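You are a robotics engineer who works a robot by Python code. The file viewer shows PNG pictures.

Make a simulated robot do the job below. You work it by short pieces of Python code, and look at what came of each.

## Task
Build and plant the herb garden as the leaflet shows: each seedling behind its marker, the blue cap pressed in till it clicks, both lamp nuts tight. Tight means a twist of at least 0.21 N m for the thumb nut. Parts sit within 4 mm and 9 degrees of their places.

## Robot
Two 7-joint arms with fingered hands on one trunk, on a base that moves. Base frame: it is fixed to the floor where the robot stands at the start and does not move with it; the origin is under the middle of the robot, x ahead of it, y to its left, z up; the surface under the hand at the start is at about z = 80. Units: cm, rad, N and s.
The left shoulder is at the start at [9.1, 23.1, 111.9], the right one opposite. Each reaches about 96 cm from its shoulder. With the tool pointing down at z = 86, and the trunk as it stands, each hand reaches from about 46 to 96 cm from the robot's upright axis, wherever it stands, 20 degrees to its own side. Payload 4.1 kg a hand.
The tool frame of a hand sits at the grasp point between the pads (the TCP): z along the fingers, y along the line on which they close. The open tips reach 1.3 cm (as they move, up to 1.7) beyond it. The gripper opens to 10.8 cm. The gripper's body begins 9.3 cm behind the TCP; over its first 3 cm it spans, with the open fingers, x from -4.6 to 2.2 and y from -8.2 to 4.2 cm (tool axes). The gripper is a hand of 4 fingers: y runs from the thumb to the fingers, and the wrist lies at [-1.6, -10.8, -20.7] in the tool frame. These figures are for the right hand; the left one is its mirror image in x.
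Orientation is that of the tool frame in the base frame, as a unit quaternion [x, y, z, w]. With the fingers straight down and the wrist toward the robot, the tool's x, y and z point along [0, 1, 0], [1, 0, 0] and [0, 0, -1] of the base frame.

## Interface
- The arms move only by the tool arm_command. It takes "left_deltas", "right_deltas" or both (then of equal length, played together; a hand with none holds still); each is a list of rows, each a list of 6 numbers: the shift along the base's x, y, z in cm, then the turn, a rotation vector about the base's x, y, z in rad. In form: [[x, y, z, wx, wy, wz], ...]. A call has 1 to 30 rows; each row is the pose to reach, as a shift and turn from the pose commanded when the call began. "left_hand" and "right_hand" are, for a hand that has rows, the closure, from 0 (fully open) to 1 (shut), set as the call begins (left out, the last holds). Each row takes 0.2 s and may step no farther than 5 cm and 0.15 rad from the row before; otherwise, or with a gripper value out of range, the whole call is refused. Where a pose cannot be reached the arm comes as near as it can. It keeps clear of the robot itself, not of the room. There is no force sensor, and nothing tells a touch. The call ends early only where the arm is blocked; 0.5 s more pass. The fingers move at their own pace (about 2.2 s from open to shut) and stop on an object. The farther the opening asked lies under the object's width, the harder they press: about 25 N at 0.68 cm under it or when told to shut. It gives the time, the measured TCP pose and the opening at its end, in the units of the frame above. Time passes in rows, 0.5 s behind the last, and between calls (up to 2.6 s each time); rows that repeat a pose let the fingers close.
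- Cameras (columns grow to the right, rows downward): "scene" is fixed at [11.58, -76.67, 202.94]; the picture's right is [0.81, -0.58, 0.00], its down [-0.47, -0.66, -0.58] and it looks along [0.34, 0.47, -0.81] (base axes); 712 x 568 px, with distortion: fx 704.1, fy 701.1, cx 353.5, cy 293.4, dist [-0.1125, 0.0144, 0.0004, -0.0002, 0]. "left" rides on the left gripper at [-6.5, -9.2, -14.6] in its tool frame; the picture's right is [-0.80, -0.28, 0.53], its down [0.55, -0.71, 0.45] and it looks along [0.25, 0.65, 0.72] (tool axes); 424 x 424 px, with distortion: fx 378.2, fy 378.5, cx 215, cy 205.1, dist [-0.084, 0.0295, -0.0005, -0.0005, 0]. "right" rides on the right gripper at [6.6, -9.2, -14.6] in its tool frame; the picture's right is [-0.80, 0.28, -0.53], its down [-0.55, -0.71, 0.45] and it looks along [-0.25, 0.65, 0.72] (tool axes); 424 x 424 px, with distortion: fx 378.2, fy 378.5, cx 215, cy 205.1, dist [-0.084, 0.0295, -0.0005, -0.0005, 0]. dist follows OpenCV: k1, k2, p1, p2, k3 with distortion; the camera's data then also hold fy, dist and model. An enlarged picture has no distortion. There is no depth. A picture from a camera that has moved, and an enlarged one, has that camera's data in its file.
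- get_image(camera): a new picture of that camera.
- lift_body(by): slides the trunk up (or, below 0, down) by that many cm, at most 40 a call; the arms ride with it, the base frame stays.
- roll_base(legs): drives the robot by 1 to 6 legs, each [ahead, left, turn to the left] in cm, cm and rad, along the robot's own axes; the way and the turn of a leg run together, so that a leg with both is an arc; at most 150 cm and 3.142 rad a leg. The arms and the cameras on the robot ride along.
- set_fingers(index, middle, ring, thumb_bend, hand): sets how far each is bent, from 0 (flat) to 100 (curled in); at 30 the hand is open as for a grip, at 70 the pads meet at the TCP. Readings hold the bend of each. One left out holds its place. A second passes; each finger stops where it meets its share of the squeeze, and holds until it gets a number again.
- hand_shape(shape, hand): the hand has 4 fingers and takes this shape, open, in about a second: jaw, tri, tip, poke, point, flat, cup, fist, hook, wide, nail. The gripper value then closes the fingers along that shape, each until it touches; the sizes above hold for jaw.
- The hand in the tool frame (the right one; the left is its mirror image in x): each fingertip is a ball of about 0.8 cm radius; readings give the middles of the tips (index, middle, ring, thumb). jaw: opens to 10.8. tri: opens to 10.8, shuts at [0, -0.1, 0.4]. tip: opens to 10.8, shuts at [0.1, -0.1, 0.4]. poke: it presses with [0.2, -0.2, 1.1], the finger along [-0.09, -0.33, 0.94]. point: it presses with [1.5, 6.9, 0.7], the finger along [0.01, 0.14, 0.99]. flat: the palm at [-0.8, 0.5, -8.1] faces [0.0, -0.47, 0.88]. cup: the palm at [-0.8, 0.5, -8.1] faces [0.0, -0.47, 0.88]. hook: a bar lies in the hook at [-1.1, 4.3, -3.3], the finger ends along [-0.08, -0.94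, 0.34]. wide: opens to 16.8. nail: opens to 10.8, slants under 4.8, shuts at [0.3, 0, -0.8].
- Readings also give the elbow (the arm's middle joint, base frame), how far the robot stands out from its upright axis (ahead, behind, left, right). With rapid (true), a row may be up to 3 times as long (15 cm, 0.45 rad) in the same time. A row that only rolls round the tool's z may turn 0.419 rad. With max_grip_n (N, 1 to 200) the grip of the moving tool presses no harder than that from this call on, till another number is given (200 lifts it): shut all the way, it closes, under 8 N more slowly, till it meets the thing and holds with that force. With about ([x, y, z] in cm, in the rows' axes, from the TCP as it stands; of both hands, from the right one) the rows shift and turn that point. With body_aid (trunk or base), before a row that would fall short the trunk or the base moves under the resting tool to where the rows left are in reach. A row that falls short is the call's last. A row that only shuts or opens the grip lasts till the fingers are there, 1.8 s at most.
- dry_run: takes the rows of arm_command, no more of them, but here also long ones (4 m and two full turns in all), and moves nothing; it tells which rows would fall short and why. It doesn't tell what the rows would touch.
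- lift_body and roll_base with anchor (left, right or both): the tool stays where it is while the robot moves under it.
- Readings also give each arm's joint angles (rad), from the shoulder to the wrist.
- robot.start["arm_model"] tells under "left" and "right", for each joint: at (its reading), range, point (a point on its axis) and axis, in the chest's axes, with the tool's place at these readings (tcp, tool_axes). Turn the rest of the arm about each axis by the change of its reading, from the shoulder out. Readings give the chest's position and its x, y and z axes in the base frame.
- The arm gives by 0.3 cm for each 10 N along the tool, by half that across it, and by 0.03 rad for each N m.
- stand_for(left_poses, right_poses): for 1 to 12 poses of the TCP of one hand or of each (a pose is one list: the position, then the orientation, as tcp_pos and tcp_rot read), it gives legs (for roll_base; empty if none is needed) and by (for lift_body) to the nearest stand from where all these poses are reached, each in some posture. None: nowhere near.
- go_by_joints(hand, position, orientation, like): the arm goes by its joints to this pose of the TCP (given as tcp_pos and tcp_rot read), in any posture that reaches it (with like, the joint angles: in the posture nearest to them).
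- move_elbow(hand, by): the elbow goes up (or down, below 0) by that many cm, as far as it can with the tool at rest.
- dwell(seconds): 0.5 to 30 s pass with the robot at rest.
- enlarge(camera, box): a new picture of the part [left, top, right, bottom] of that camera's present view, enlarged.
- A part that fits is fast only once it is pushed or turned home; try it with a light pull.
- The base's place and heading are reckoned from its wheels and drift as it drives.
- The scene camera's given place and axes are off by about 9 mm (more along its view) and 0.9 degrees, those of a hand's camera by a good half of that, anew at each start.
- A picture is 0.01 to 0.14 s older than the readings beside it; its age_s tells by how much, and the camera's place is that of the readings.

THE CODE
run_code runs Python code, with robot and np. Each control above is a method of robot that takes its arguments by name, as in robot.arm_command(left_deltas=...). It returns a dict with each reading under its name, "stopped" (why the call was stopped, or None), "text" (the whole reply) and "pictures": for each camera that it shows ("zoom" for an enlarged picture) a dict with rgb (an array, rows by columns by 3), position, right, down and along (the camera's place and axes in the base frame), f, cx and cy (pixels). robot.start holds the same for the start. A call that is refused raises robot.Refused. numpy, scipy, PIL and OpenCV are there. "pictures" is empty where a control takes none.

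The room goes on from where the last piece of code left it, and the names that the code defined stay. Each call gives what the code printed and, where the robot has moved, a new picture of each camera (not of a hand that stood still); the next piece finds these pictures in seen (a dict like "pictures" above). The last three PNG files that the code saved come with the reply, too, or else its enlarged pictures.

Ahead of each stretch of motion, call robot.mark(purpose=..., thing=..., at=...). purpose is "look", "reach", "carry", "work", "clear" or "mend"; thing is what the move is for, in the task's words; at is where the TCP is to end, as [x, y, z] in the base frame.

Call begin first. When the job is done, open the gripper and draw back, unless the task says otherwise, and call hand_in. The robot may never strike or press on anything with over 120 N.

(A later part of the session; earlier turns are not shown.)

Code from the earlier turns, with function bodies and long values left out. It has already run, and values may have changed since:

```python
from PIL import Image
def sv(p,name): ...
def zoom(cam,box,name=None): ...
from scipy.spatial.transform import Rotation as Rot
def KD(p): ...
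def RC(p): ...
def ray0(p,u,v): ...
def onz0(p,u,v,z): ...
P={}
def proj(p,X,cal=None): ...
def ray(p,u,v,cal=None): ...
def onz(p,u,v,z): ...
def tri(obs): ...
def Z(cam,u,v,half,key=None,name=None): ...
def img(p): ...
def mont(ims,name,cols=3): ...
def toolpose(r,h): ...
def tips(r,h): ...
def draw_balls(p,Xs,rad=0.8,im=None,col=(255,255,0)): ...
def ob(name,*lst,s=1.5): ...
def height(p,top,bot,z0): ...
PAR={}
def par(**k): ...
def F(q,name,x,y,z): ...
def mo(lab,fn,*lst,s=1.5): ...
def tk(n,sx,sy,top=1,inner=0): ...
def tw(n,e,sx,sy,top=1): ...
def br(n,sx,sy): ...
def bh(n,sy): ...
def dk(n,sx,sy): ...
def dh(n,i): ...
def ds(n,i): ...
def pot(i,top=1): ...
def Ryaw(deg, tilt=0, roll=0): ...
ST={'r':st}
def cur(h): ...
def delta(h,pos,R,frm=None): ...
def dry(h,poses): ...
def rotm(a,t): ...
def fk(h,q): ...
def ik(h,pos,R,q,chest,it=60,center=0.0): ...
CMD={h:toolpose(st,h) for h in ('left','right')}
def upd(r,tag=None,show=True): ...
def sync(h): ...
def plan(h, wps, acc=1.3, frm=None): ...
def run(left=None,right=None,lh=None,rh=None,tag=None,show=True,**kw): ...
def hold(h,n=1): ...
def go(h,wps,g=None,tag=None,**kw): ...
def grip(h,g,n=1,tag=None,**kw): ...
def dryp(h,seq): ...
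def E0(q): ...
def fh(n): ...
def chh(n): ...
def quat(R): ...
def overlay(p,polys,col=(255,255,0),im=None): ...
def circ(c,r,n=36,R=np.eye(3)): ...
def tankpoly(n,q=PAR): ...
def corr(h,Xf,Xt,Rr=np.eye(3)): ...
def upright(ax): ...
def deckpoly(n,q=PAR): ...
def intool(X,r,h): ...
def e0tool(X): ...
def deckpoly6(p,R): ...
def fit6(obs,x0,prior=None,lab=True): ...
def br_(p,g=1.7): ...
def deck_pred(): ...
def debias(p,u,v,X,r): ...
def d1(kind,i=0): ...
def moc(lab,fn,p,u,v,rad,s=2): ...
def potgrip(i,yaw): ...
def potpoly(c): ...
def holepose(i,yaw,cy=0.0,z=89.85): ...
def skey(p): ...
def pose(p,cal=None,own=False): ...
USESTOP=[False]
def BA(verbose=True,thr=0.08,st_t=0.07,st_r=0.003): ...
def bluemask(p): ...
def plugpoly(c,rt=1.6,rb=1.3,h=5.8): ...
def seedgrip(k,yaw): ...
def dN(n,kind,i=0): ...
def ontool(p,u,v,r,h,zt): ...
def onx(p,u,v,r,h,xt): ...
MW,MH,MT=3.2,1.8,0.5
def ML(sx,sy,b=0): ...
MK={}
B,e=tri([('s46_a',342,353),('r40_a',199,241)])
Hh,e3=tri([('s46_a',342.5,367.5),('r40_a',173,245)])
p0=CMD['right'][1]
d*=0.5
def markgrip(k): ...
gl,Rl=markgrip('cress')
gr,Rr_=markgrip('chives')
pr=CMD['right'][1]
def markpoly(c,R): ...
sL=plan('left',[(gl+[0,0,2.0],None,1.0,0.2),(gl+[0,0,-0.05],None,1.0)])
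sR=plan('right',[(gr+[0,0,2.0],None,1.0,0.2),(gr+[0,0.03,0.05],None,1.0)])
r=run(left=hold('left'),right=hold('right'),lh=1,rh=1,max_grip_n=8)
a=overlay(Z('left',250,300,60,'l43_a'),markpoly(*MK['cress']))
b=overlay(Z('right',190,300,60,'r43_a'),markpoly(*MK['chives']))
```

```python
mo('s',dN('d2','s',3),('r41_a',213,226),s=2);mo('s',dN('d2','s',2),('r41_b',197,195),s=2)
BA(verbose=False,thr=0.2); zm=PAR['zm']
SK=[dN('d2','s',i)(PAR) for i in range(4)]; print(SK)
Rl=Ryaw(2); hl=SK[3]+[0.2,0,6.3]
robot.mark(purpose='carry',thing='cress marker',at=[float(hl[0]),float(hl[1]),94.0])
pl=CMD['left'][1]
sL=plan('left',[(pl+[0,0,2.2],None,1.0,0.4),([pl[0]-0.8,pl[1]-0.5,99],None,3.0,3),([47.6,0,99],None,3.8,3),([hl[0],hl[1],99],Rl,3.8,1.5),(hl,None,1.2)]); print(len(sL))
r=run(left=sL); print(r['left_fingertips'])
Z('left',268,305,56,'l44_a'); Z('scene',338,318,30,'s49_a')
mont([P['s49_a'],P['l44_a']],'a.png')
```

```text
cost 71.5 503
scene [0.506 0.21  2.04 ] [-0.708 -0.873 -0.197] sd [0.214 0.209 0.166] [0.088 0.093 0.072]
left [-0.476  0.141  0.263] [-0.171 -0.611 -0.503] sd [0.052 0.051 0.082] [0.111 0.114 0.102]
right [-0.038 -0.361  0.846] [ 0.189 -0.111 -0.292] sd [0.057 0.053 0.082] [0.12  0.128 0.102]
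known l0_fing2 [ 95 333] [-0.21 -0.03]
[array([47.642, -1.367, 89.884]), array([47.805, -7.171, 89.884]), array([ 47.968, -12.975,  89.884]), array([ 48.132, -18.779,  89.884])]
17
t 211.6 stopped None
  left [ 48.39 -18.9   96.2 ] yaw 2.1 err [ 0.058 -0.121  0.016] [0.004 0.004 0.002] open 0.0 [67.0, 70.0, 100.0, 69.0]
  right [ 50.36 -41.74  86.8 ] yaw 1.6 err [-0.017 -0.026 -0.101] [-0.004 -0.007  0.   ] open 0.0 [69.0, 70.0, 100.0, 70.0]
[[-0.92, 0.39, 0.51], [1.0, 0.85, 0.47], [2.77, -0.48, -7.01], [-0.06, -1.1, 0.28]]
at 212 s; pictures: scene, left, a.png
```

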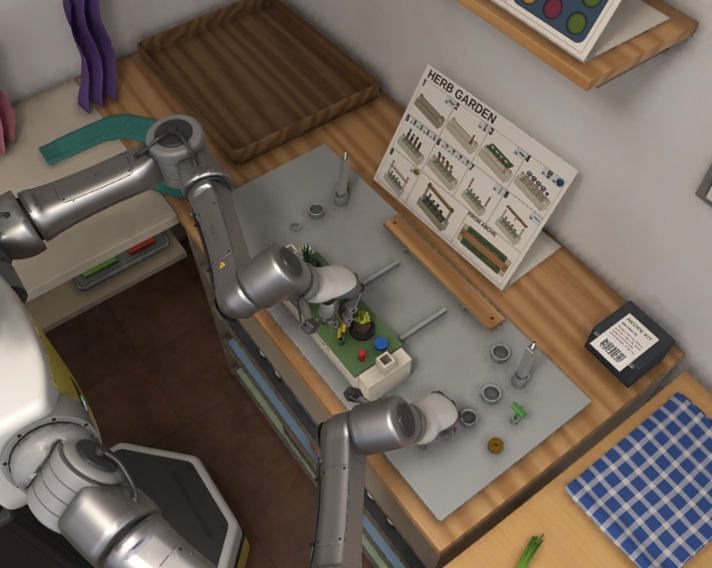

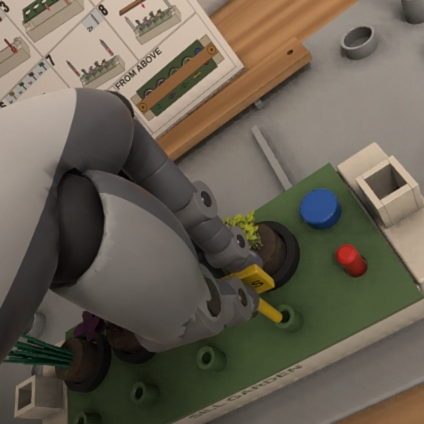

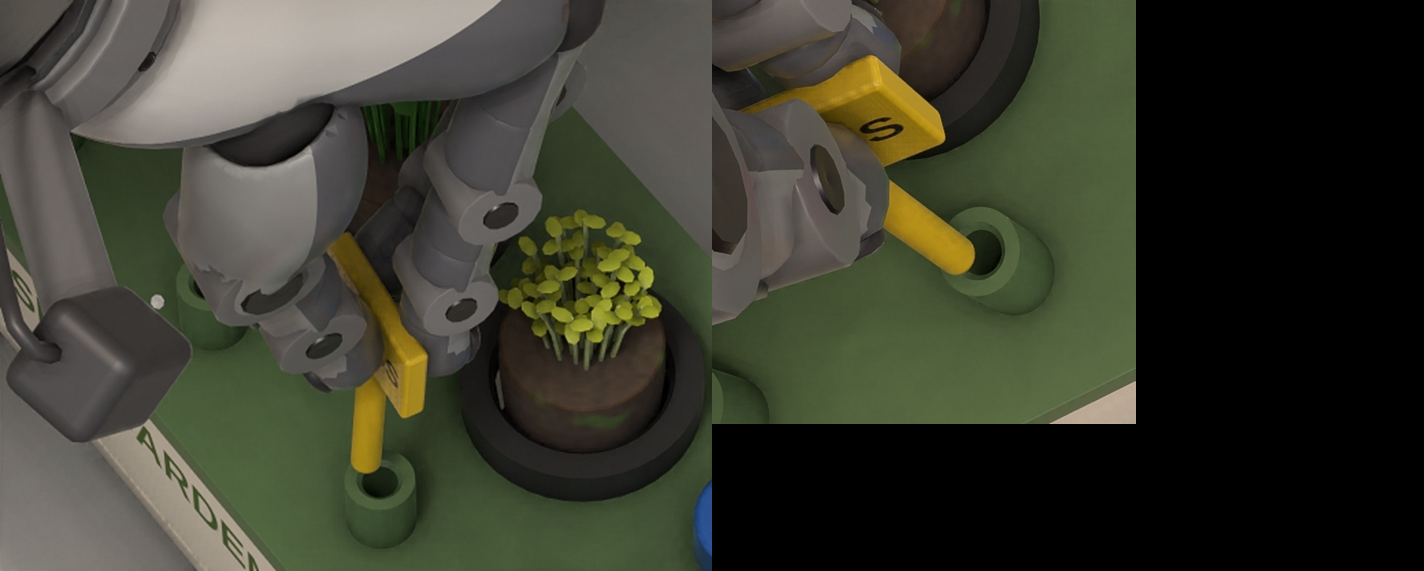

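```python
import inspect
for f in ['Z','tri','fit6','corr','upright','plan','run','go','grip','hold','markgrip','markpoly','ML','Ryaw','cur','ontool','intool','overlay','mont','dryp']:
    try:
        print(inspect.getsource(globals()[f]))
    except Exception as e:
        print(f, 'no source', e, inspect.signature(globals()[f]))
print(USESTOP, CMD['left'][1], CMD['right'][1])
print(tri([('s49_a',366,460),('l44_a',245,256)]), tri([('s49_a',380.5,481),('l44_a',268,251)]))
mont([P['s49_a']['rgb'],P['l44_a']['rgb']],'m.png',2)
```

```text
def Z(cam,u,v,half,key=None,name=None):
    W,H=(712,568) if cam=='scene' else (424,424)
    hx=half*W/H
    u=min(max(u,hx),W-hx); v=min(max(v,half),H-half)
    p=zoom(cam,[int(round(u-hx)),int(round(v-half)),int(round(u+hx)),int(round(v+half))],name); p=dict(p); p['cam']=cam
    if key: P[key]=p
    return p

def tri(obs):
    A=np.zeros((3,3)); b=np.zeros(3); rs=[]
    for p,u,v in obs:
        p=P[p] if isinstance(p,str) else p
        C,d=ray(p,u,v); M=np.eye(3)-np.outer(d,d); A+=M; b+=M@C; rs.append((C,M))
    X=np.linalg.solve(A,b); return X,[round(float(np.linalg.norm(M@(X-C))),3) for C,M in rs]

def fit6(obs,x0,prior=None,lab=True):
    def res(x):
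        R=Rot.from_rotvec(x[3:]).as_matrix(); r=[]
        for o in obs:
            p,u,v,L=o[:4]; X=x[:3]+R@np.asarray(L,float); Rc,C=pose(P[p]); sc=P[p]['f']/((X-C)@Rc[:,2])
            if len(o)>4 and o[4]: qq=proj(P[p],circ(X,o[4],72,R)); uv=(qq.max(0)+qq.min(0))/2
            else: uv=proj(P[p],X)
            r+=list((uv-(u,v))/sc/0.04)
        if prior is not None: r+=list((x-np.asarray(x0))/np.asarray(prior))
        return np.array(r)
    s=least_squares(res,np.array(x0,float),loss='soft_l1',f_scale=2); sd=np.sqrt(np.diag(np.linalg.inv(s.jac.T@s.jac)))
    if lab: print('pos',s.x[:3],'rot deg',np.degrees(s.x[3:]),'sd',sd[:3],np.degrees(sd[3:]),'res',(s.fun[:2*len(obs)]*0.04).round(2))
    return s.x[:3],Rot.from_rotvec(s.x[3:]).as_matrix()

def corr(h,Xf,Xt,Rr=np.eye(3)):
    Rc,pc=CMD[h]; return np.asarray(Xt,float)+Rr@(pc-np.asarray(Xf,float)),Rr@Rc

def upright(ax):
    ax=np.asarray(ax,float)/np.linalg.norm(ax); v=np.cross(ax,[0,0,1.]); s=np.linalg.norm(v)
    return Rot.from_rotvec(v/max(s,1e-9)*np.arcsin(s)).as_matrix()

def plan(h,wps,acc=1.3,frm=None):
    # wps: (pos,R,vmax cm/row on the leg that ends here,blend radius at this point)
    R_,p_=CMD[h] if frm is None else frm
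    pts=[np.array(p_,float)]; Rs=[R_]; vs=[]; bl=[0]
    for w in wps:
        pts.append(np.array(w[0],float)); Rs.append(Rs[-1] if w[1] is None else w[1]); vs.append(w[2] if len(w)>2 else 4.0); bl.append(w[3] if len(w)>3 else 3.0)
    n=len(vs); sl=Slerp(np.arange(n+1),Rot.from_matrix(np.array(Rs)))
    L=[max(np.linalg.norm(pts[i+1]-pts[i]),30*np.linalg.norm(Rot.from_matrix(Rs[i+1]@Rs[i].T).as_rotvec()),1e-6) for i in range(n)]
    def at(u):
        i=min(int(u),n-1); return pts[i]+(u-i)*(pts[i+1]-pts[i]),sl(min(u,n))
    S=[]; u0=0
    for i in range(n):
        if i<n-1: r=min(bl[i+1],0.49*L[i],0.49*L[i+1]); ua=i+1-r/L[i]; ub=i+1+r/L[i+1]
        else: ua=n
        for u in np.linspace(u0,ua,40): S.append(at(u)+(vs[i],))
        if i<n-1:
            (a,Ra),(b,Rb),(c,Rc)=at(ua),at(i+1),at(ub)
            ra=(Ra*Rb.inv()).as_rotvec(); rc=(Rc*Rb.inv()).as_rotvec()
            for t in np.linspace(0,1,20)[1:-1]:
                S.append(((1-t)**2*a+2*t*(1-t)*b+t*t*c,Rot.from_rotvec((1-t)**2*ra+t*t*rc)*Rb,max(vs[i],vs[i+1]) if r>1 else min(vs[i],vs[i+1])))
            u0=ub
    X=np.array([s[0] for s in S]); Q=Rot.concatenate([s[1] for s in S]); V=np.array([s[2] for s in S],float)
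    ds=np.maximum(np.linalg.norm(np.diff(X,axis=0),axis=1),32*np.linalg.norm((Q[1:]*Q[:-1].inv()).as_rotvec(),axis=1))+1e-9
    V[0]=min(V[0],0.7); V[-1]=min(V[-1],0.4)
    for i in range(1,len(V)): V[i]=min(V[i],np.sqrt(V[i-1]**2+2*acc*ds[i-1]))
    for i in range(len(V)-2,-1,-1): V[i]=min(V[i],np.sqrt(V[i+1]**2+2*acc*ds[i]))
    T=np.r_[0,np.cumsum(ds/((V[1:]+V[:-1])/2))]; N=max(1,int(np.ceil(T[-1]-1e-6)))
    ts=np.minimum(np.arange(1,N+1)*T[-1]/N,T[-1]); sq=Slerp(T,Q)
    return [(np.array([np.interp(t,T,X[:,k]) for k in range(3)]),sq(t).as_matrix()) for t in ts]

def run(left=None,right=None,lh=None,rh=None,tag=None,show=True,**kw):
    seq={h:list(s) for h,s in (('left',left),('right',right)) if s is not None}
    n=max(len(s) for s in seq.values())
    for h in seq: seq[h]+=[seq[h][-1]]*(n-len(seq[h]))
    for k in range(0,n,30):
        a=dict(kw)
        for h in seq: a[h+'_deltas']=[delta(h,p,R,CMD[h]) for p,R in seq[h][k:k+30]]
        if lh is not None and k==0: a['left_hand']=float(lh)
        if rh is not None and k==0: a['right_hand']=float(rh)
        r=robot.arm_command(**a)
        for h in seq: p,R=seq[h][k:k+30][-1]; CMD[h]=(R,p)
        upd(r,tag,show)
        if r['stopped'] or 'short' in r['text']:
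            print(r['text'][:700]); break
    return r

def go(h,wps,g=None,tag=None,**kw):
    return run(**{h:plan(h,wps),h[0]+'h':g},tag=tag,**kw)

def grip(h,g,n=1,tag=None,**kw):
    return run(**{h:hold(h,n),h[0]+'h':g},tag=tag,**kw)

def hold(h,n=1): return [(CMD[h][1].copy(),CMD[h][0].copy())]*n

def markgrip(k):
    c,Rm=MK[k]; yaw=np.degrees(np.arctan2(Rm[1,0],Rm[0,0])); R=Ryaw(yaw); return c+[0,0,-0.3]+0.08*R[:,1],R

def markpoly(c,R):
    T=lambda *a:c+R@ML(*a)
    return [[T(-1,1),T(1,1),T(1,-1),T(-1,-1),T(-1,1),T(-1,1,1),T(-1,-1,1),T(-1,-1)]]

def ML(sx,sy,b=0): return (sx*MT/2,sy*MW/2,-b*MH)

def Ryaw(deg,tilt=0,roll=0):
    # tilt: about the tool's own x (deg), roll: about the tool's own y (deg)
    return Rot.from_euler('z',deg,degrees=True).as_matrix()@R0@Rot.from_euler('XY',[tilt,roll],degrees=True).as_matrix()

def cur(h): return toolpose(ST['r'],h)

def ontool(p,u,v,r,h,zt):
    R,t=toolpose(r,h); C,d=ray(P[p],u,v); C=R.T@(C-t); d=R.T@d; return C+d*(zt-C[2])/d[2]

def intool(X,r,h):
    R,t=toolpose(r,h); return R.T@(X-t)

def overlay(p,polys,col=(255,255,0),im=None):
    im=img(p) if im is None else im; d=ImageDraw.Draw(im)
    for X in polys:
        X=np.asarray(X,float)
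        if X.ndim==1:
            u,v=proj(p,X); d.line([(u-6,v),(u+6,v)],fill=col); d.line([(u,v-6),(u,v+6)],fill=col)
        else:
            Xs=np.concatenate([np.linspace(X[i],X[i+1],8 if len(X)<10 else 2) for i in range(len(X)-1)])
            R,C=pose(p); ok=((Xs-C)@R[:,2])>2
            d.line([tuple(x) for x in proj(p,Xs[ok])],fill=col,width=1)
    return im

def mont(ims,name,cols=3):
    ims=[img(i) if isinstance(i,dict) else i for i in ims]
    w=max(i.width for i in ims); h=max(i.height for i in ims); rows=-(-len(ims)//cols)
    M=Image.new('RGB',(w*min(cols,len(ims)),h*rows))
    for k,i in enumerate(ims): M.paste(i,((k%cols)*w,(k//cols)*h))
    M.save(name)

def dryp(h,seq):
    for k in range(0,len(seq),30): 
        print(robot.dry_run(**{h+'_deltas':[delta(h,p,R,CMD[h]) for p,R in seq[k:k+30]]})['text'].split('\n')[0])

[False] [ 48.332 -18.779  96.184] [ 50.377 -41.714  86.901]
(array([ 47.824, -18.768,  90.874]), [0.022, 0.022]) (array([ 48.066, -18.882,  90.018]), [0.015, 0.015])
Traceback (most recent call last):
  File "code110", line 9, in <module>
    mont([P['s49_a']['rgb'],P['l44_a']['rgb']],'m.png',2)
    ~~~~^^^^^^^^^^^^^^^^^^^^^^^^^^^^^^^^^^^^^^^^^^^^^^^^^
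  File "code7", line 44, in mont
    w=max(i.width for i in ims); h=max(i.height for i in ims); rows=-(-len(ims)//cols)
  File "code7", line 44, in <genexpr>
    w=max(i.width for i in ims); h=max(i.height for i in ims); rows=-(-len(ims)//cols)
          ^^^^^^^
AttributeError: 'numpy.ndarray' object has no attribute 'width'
at 212 s; pictures: none, as the robot has not moved
```

```python
img(P['s49_a']).save('a.png'); img(P['l44_a']).save('b.png')
print(MT,MW,MH, P['s49_a']['rgb'].shape,P['l44_a']['rgb'].shape, P['s49_a']['f'],P['l44_a']['f'])
print(ST['r']['text'][:1500])
```

```text
0.5 3.2 1.8 (571, 712, 3) (424, 424, 3) 6591.5 1391.8
time: 211.6
left_tcp_pos: [48.39, -18.9, 96.2]
left_tcp_rot: [0.694, 0.72, 0.0, -0.003]
left_opening: 0.0
left_shape: tri
left_bend: [67.0, 70.0, 100.0, 69.0]
left_fingertips: [[-0.92, 0.39, 0.51], [1.0, 0.85, 0.47], [2.77, -0.48, -7.01], [-0.06, -1.1, 0.28]]
left_joint angles: [1.618, 0.349, -1.312, 1.883, 0.998, -1.712, 1.857]
left_elbow: [38.12, 16.49, 115.03]
right_tcp_pos: [50.36, -41.74, 86.8]
right_tcp_rot: [0.697, 0.717, 0.001, 0.004]
right_opening: 0.0
right_shape: tri
right_bend: [69.0, 70.0, 100.0, 70.0]
right_fingertips: [[1.0, 0.66, 0.52], [-0.98, 0.8, 0.4], [-2.67, -0.51, -7.21], [0.04, -0.93, 0.29]]
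right_joint angles: [0.595, 1.381, -0.71, 2.203, 0.845, -1.14, 1.021]
right_elbow: [11.72, -64.12, 106.66]
left joints allow a turn about the tool's z of: [3.316, -1.571]
trunk travel left (down, up): [-61.5, 32.5]
robot x, y, heading: [-9.39, -4.62, 0.0]
stands out: [65.1, 28.9, 30.7, 67.3]
chest position: [-9.07, -4.85, 110.85]
chest axes: [[1.0, 0.001, -0.0039], [-0.001, 1.0, 0.0022], [0.0039, -0.0022, 1.0]]
at 212 s; pictures: a.png, b.png
```

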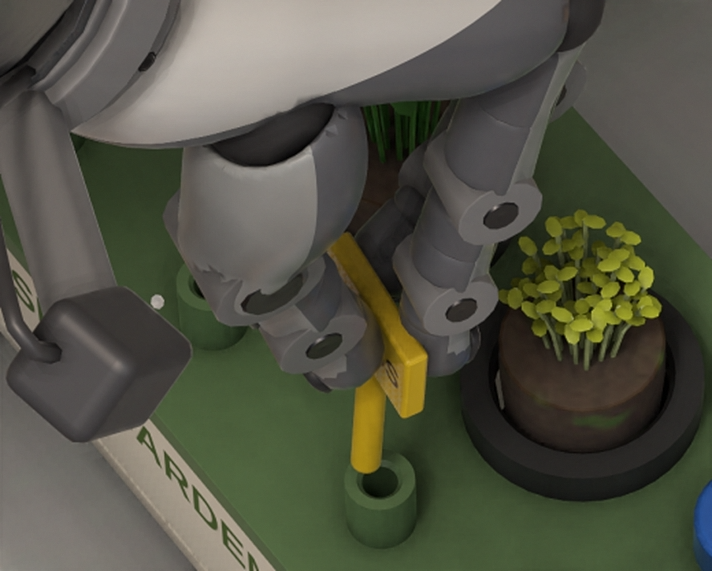

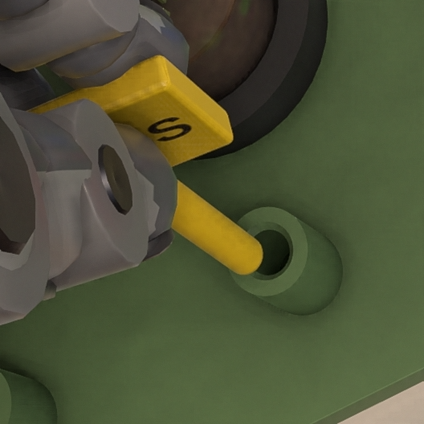

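```python
X=np.array([48.1,-18.9,93.3])
ps=seen['scene'] if 'scene' in seen else None
print(seen.keys())
ps=robot.get_image(camera='scene')['pictures']['scene']; ps=dict(ps); ps['cam']='scene'; P['s50']=ps
pl=dict(robot.get_image(camera='left')['pictures']['left']); pl['cam']='left'; P['l45']=pl
us=proj(ps,X); ul=proj(pl,X); print(us,ul)
a=Z('scene',us[0],us[1],16,'s50_a','a.png'); b=Z('left',ul[0],ul[1],45,'l45_a','b.png')
img(a).save('a.png'); img(b).resize((848,848),Image.LANCZOS).save('b.png')
```

```text
dict_keys(['scene', 'right', 'left'])
[340.294 329.463] [258.46  301.026]
at 212 s; pictures: a.png, b.png
```

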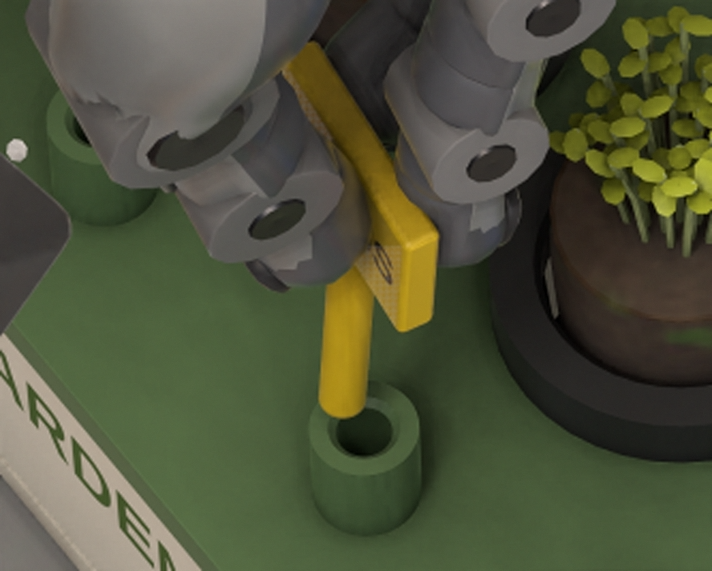

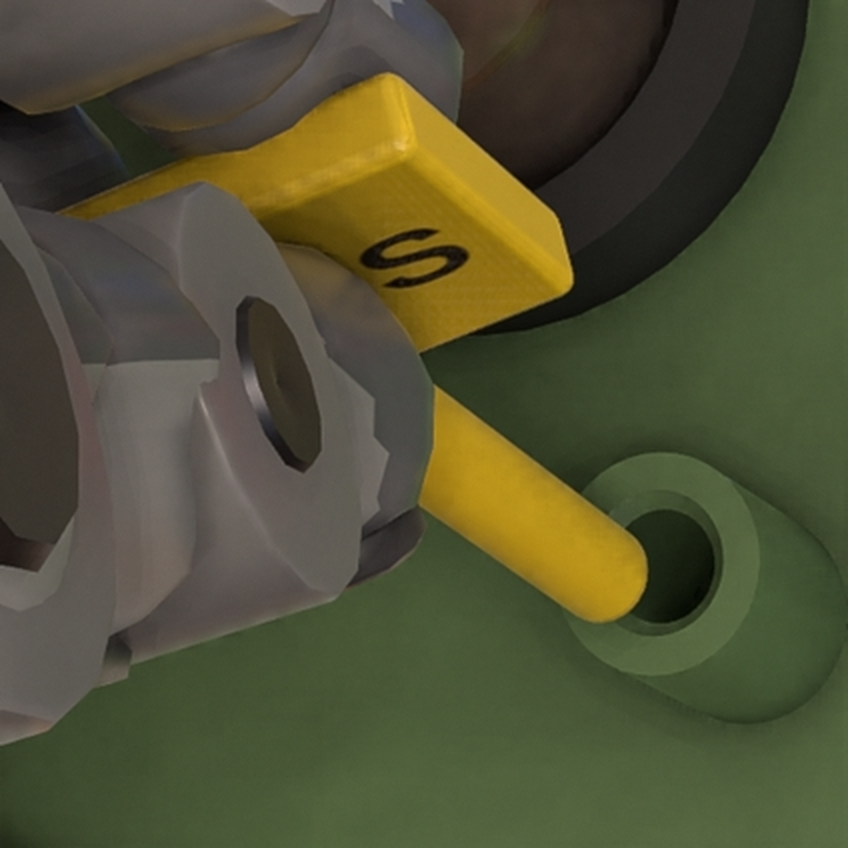

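```python
obs=[('l45_a',204,74.5,ML(-1,-1)),('l45_a',196.5,35,ML(1,-1)),('l45_a',287,145,ML(-1,-1,1)),('l45_a',280.5,107.5,ML(1,-1,1)),
('s50_a',412,245,ML(-1,-1)),('s50_a',439,231,ML(1,-1)),('s50_a',402,333,ML(-1,-1,1)),('s50_a',433,319,ML(1,-1,1)),('s50_a',316,38,ML(1,1)),('s50_a',285,60,ML(-1,1)),
('s50_a',342,398,(0,0,-5.7)),('l45_a',301.5,289,(0,0,-5.7))]
c,Rm=fit6(obs,[48.2,-18.8,96.6,0,0,0])
def stempoly(c,R,r=0.31):
    return [circ(c+R@np.array([0,0,-z]),r,36,R) for z in (1.8,3,4.3,5.6)]+[[c,c+R@np.array([0,0,-5.88])]]
S3,_=tri([('s50_a',364,428),('l45_a',331.5,281.5)]); print(S3,_)
a=overlay(P['s50_a'],markpoly(c,Rm)+stempoly(c,Rm)+[circ(S3,0.75,36),circ(S3,0.46,36)],(255,0,0)); b=overlay(P['l45_a'],markpoly(c,Rm)+stempoly(c,Rm)+[circ(S3,0.75,36),circ(S3,0.46,36)],(255,0,0))
a.save('a.png'); b.resize((848,848),Image.LANCZOS).save('b.png')
print(c+Rm@np.array([0,0,-5.88]))
```

```text
pos [ 48.242 -18.879  96.509] rot deg [ 0.929  4.389 -5.876] sd [0.043 0.046 0.098] [0.369 0.379 0.693] res [ 0.    0.03 -0.02 -0.01 -0.03 -0.   -0.07 -0.05 -0.06  0.07  0.06  0.06 -0.03  0.    0.03 -0.01  0.03  0.02 -0.04 -0.06 -0.02  0.03  0.   -0.01]
[ 48.013 -18.937  90.163] [0.027, 0.027]
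[ 47.798 -18.761  90.647]
at 212 s; pictures: a.png, b.png
```

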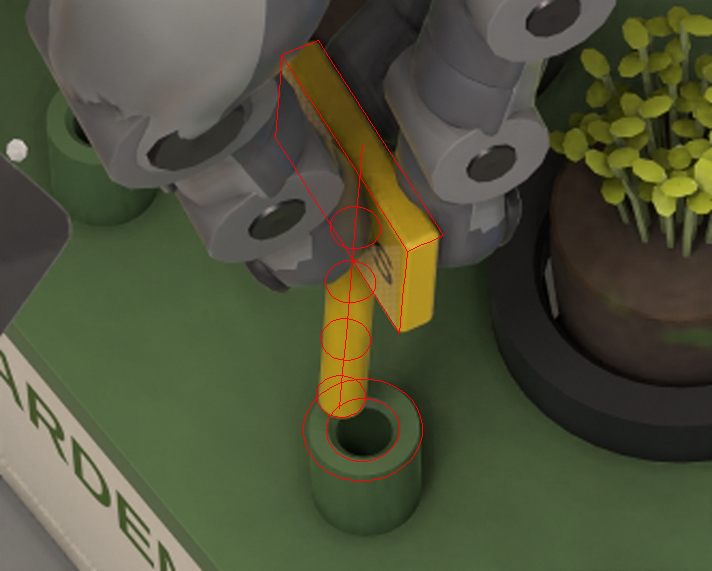

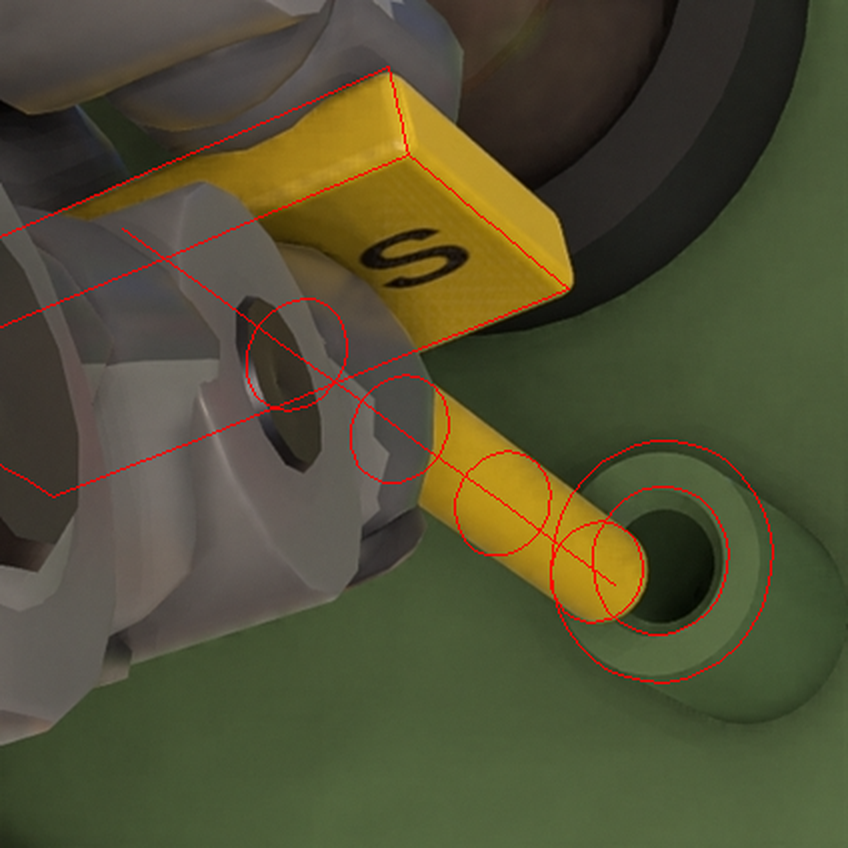

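```python
tip=c+Rm@np.array([0,0,-5.88]); S3=np.array([48.04,-18.91,90.08])
Rt=Rot.from_euler('z',1.65,degrees=True).as_matrix()
p,R=corr('left',tip,S3+[0,0,0.2],Rt@Rm.T); print(p)
robot.mark(purpose='carry',thing='cress marker',at=list(p+[0,0,-2]))
r=go('left',[(p,R,0.8,0)],max_grip_n=8)
def look2(X,h,ks,kh,hs=16,hh=45):
    ps=dict(robot.get_image(camera='scene')['pictures']['scene']); ps['cam']='scene'; P[ks]=ps
    pl=dict(robot.get_image(camera=h)['pictures'][h]); pl['cam']=h; P[kh]=pl
    us=proj(ps,X); ul=proj(pl,X)
    a=Z('scene',us[0],us[1],hs,ks+'_a'); b=Z(h,ul[0],ul[1],hh,kh+'_a')
    img(a).save('a.png'); img(b).resize((848,848),Image.LANCZOS).save('b.png')
look2(np.array([48.1,-18.9,93.0]),'left','s51','l46')
```

```text
[ 48.141 -18.803  95.841]
t 213.5 stopped None
  left [ 48.1  -18.88  95.81] yaw 9.6 err [-0.041 -0.077 -0.031] [0.002 0.003 0.001] open 0.0 [67.0, 70.0, 100.0, 69.0]
  right [ 50.37 -41.73  86.79] yaw 1.6 err [-0.007 -0.016 -0.111] [-0.004 -0.007  0.   ] open 0.0 [68.0, 70.0, 100.0, 70.0]
at 214 s; pictures: scene, left, a.png, b.png
```

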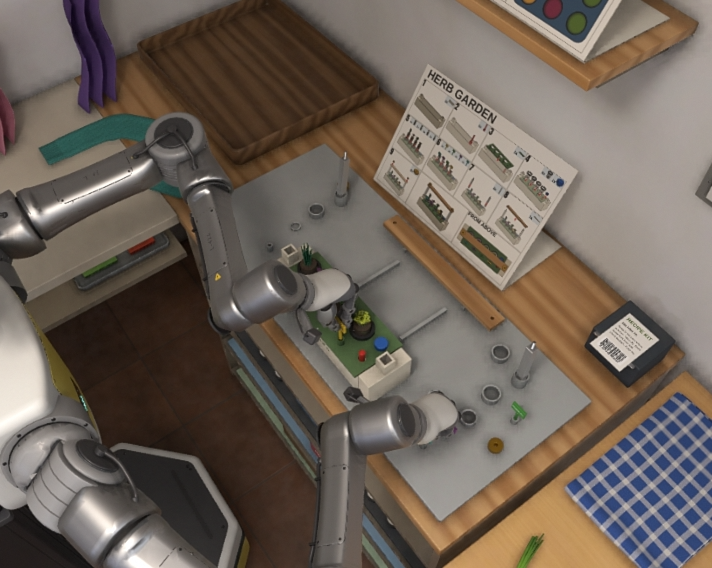

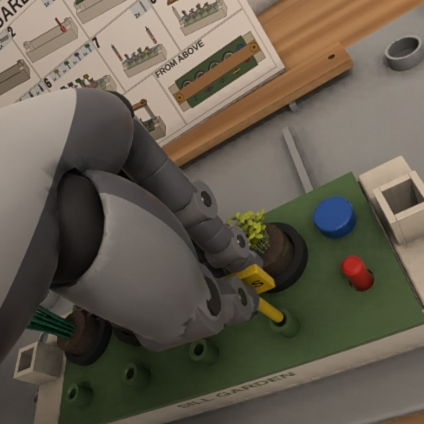

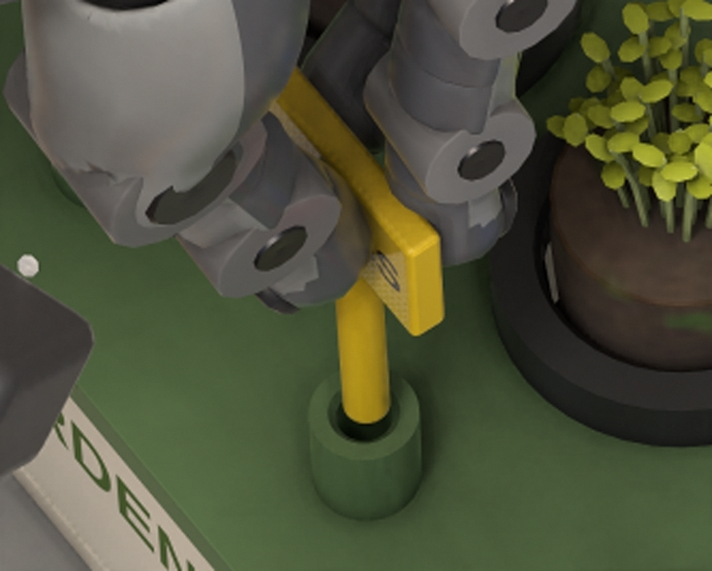

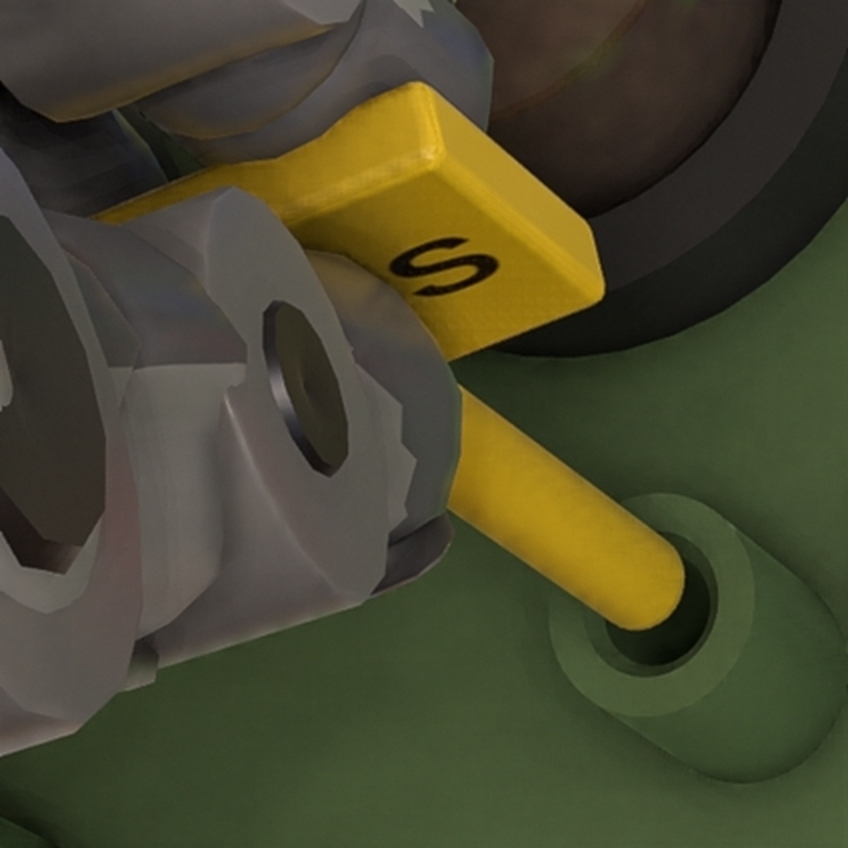

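```python
print(tri([('s51_a',366,402),('l46_a',320.5,292.5)]),tri([('s51_a',365,412),('l46_a',326,302)]))
p=CMD['left'][1]+[0,0,-1.75]
robot.mark(purpose='work',thing='cress marker',at=list(p))
r=go('left',[(p,None,0.5,0)],max_grip_n=8)
look2(np.array([48.1,-18.9,92.0]),'left','s52','l47')
```

```text
(array([ 48.043, -18.938,  90.292]), [0.077, 0.077]) (array([ 48.084, -18.835,  89.879]), [0.073, 0.073])
t 214.8 stopped None
  left [ 48.16 -18.86  94.18] yaw 9.6 err [ 0.019 -0.057  0.089] [0.002 0.003 0.001] open 0.0 [67.0, 70.0, 100.0, 69.0]
  right [ 50.36 -41.73  86.79] yaw 1.6 err [-0.017 -0.016 -0.111] [-0.004 -0.007  0.   ] open 0.0 [68.0, 69.0, 100.0, 70.0]
at 215 s; pictures: scene, left, a.png, b.png
```

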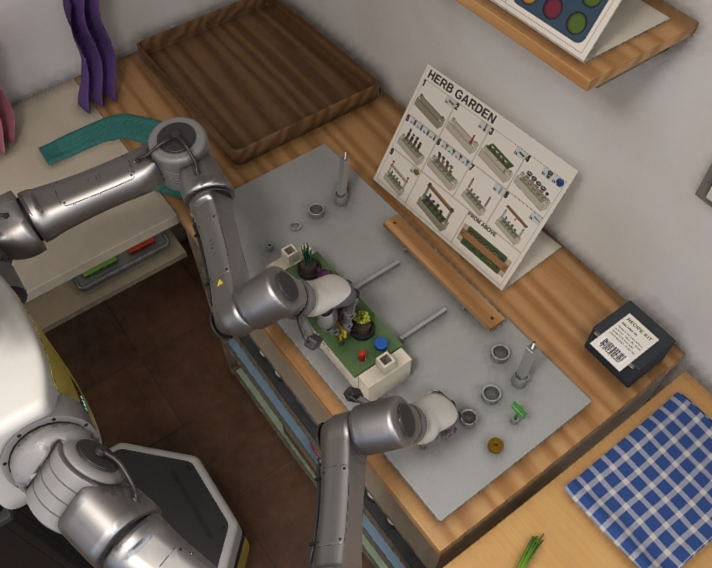

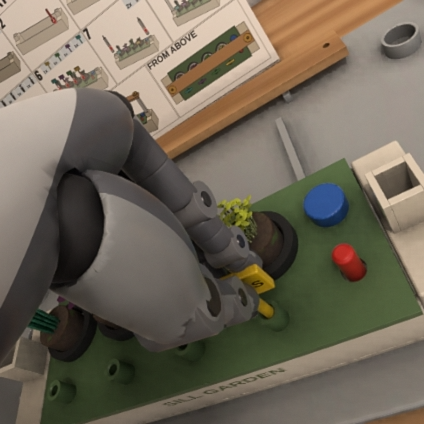

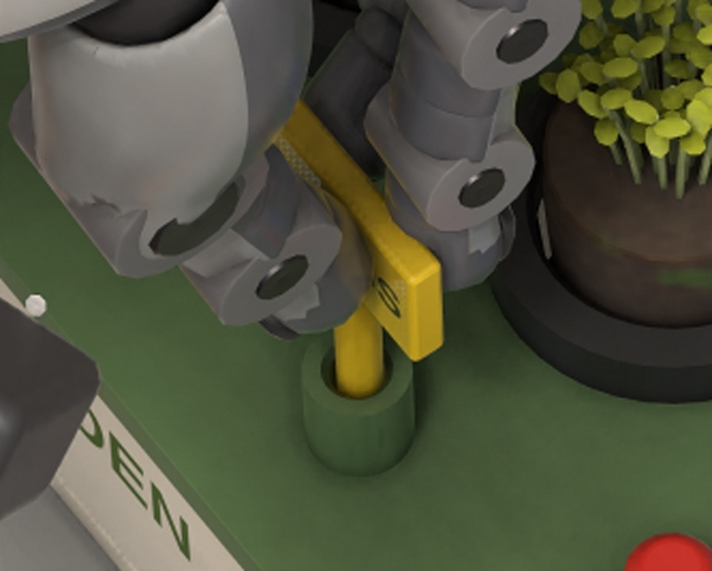

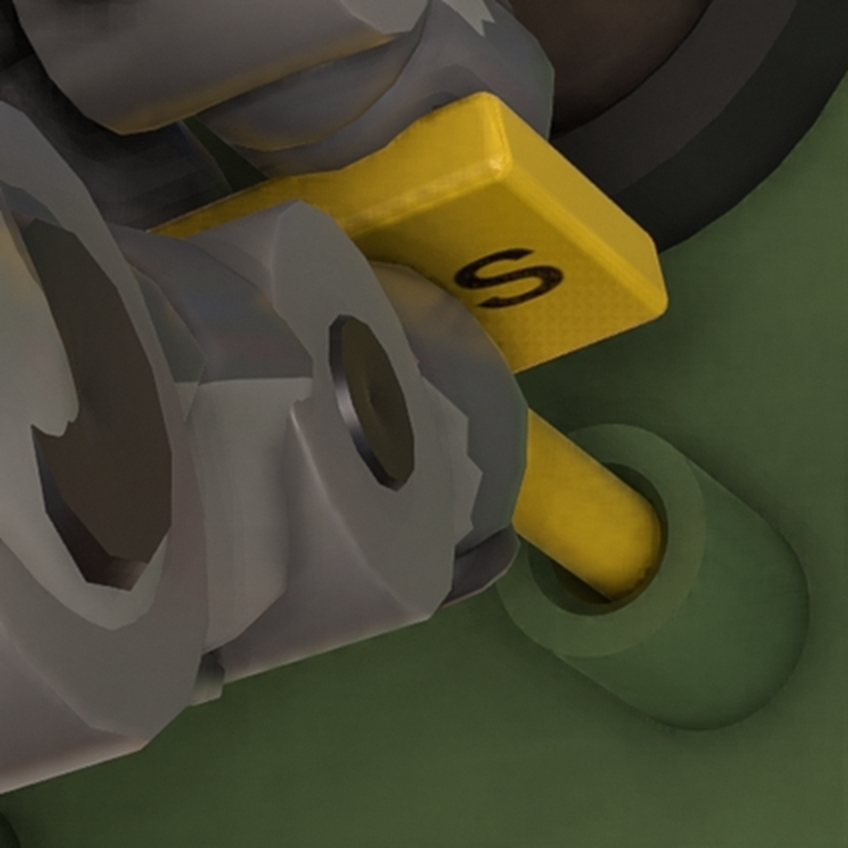

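```python
p=CMD['left'][1]+[0,0,-0.3]
robot.mark(purpose='work',thing='cress marker',at=list(p))
r=go('left',[(p,None,0.3,0)],max_grip_n=8)
look2(np.array([48.1,-18.9,92.0]),'left','s53','l48')
```

```text
t 215.5 stopped None
  left [ 48.09 -18.81  94.03] yaw 9.6 err [-0.051 -0.007  0.239] [-0.001  0.003  0.001] open 0.0 [67.0, 70.0, 100.0, 69.0]
  right [ 50.34 -41.73  86.8 ] yaw 1.6 err [-0.037 -0.016 -0.101] [-0.004 -0.007  0.   ] open 0.0 [68.0, 69.0, 100.0, 70.0]
at 216 s; pictures: scene, a.png, b.png
```

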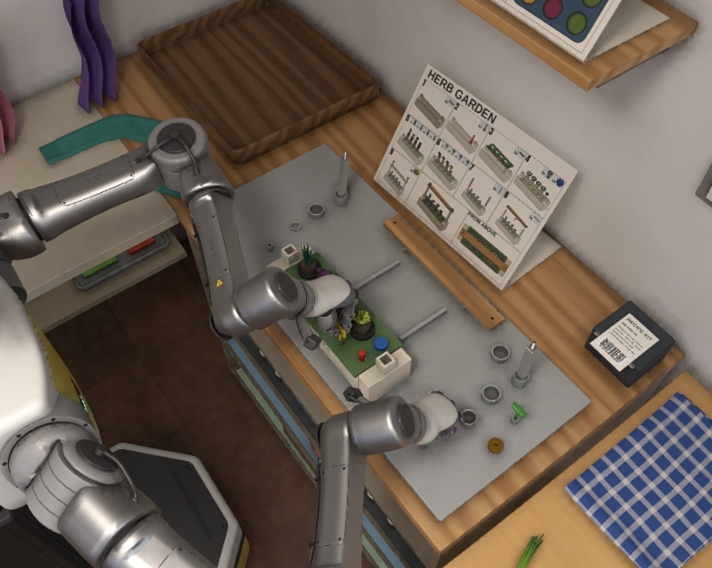

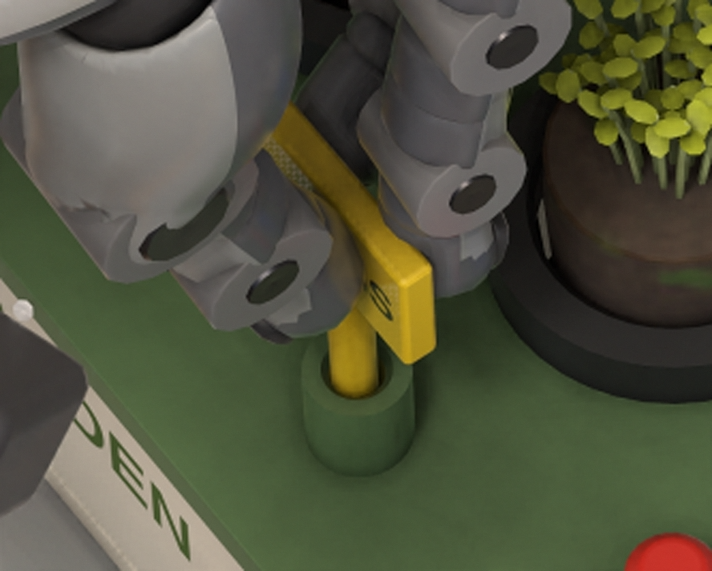

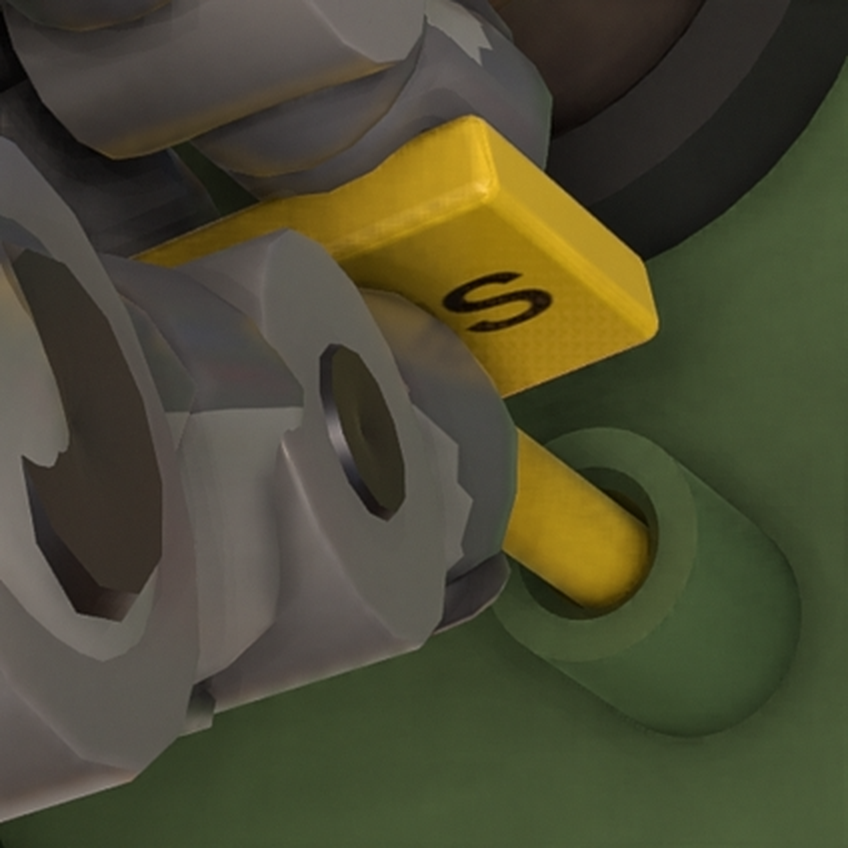

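```python
pl=CMD['left'][1]; pr=CMD['right'][1]
robot.mark(purpose='clear',thing='cress marker',at=list(pl+[0,0,4.5]))
L=[(pl+[0,0,0.15],CMD['left'][0])]*3
L+=plan('left',[(pl+[-0.2,0,4.5],None,1.5,0)],frm=(CMD['left'][0],pl+[0,0,0.15]))
r=run(left=L,lh=0.86,max_grip_n=200)
look2(np.array([48.1,-18.9,92.5]),'left','s54','l49',16,60)
```

```text
t 217.4 stopped None
  left [ 48.   -18.9   98.39] yaw 9.5 err [ 0.059 -0.097  0.099] [ 0.001  0.004 -0.001] open 1.7 [65.0, 64.0, 95.0, 63.0]
  right [ 50.36 -41.73  86.79] yaw 1.6 err [-0.017 -0.016 -0.111] [-0.004 -0.007  0.   ] open 0.0 [68.0, 69.0, 100.0, 70.0]
at 217 s; pictures: scene, left, a.png, b.png
```

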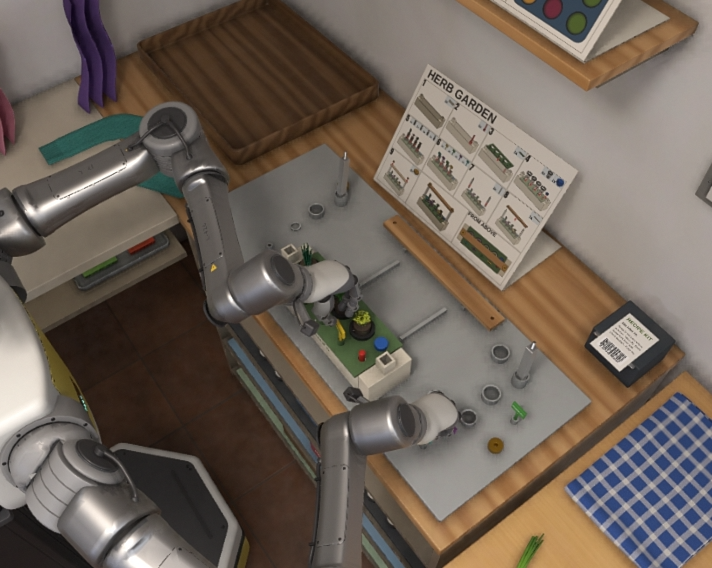

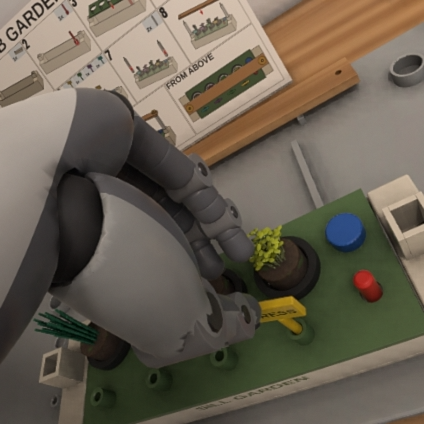

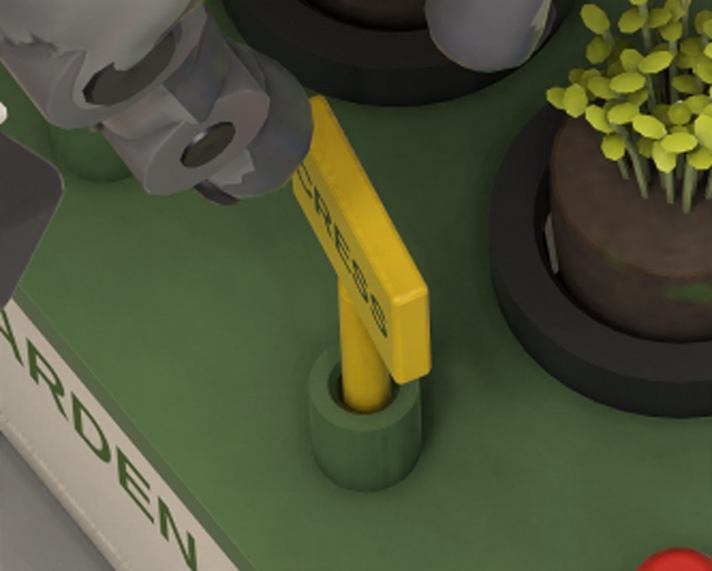

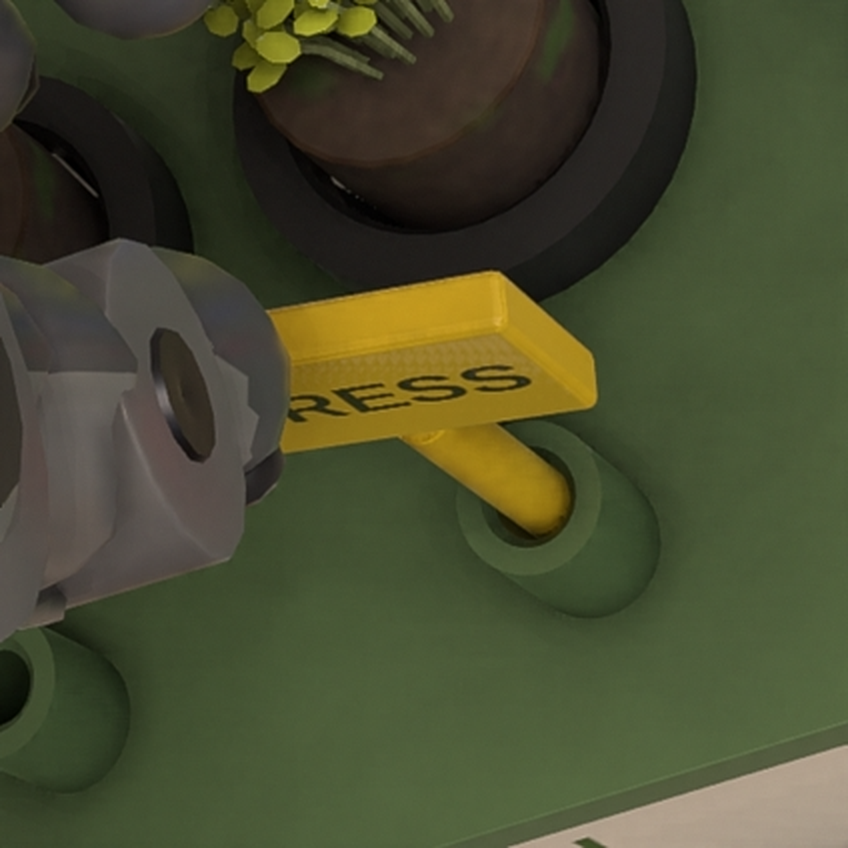

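```python
obs=[('l49_a',251,164.5,ML(-1,-1)),('l49_a',250,134.5,ML(1,-1)),('l49_a',299,203,ML(-1,-1,1)),('l49_a',297.5,176,ML(1,-1,1)),
('s54_a',393,299,ML(-1,-1)),('s54_a',429,285,ML(1,-1)),('s54_a',395,386,ML(-1,-1,1)),('s54_a',431,373,ML(1,-1,1)),('s54_a',324,93,ML(1,1)),
('s54_a',366,394,(0,0,-4.4)),('l49_a',265,247,(0,0,-4.4))]
c,Rm=fit6(obs,[48.1,-18.8,94.4,0,0,0])
a=overlay(P['s54_a'],markpoly(c,Rm)+stempoly(c,Rm),(255,0,0)); b=overlay(P['l49_a'],markpoly(c,Rm)+stempoly(c,Rm),(255,0,0))
a.save('a.png'); b.resize((848,848),Image.LANCZOS).save('b.png')
# plate edge direction from left cam only
e1=onz(P['l49_a'],250,134.5,c[2]); e2=onz(P['l49_a'],136,155,c[2]); d=e2-e1; print(np.degrees(np.arctan2(-d[0],d[1])))
e1=onz(P['l49_a'],424,372,88.45); e2=onz(P['l49_a'],222,423,88.45); d=e2-e1; print('deck edge',np.degrees(np.arctan2(-d[0],d[1])))
e1=onz(P['s54_a'],429,285,c[2]); e2=onz(P['s54_a'],324,93,c[2]); d=e2-e1; print(np.degrees(np.arctan2(-d[0],d[1])))
```

```text
pos [ 48.029 -19.015  94.722] rot deg [ -1.293   0.751 -10.47 ] sd [0.043 0.048 0.106] [0.555 0.506 0.738] res [ 0.    0.02 -0.01 -0.01  0.    0.03 -0.01 -0.03 -0.01  0.05  0.01  0.04  0.01 -0.04  0.02 -0.05  0.   -0.03  0.01 -0.05  0.11  0.05]
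-9.598562287148223
deck edge -0.8666776868482997
-9.570459772999744
at 217 s; pictures: a.png, b.png
```

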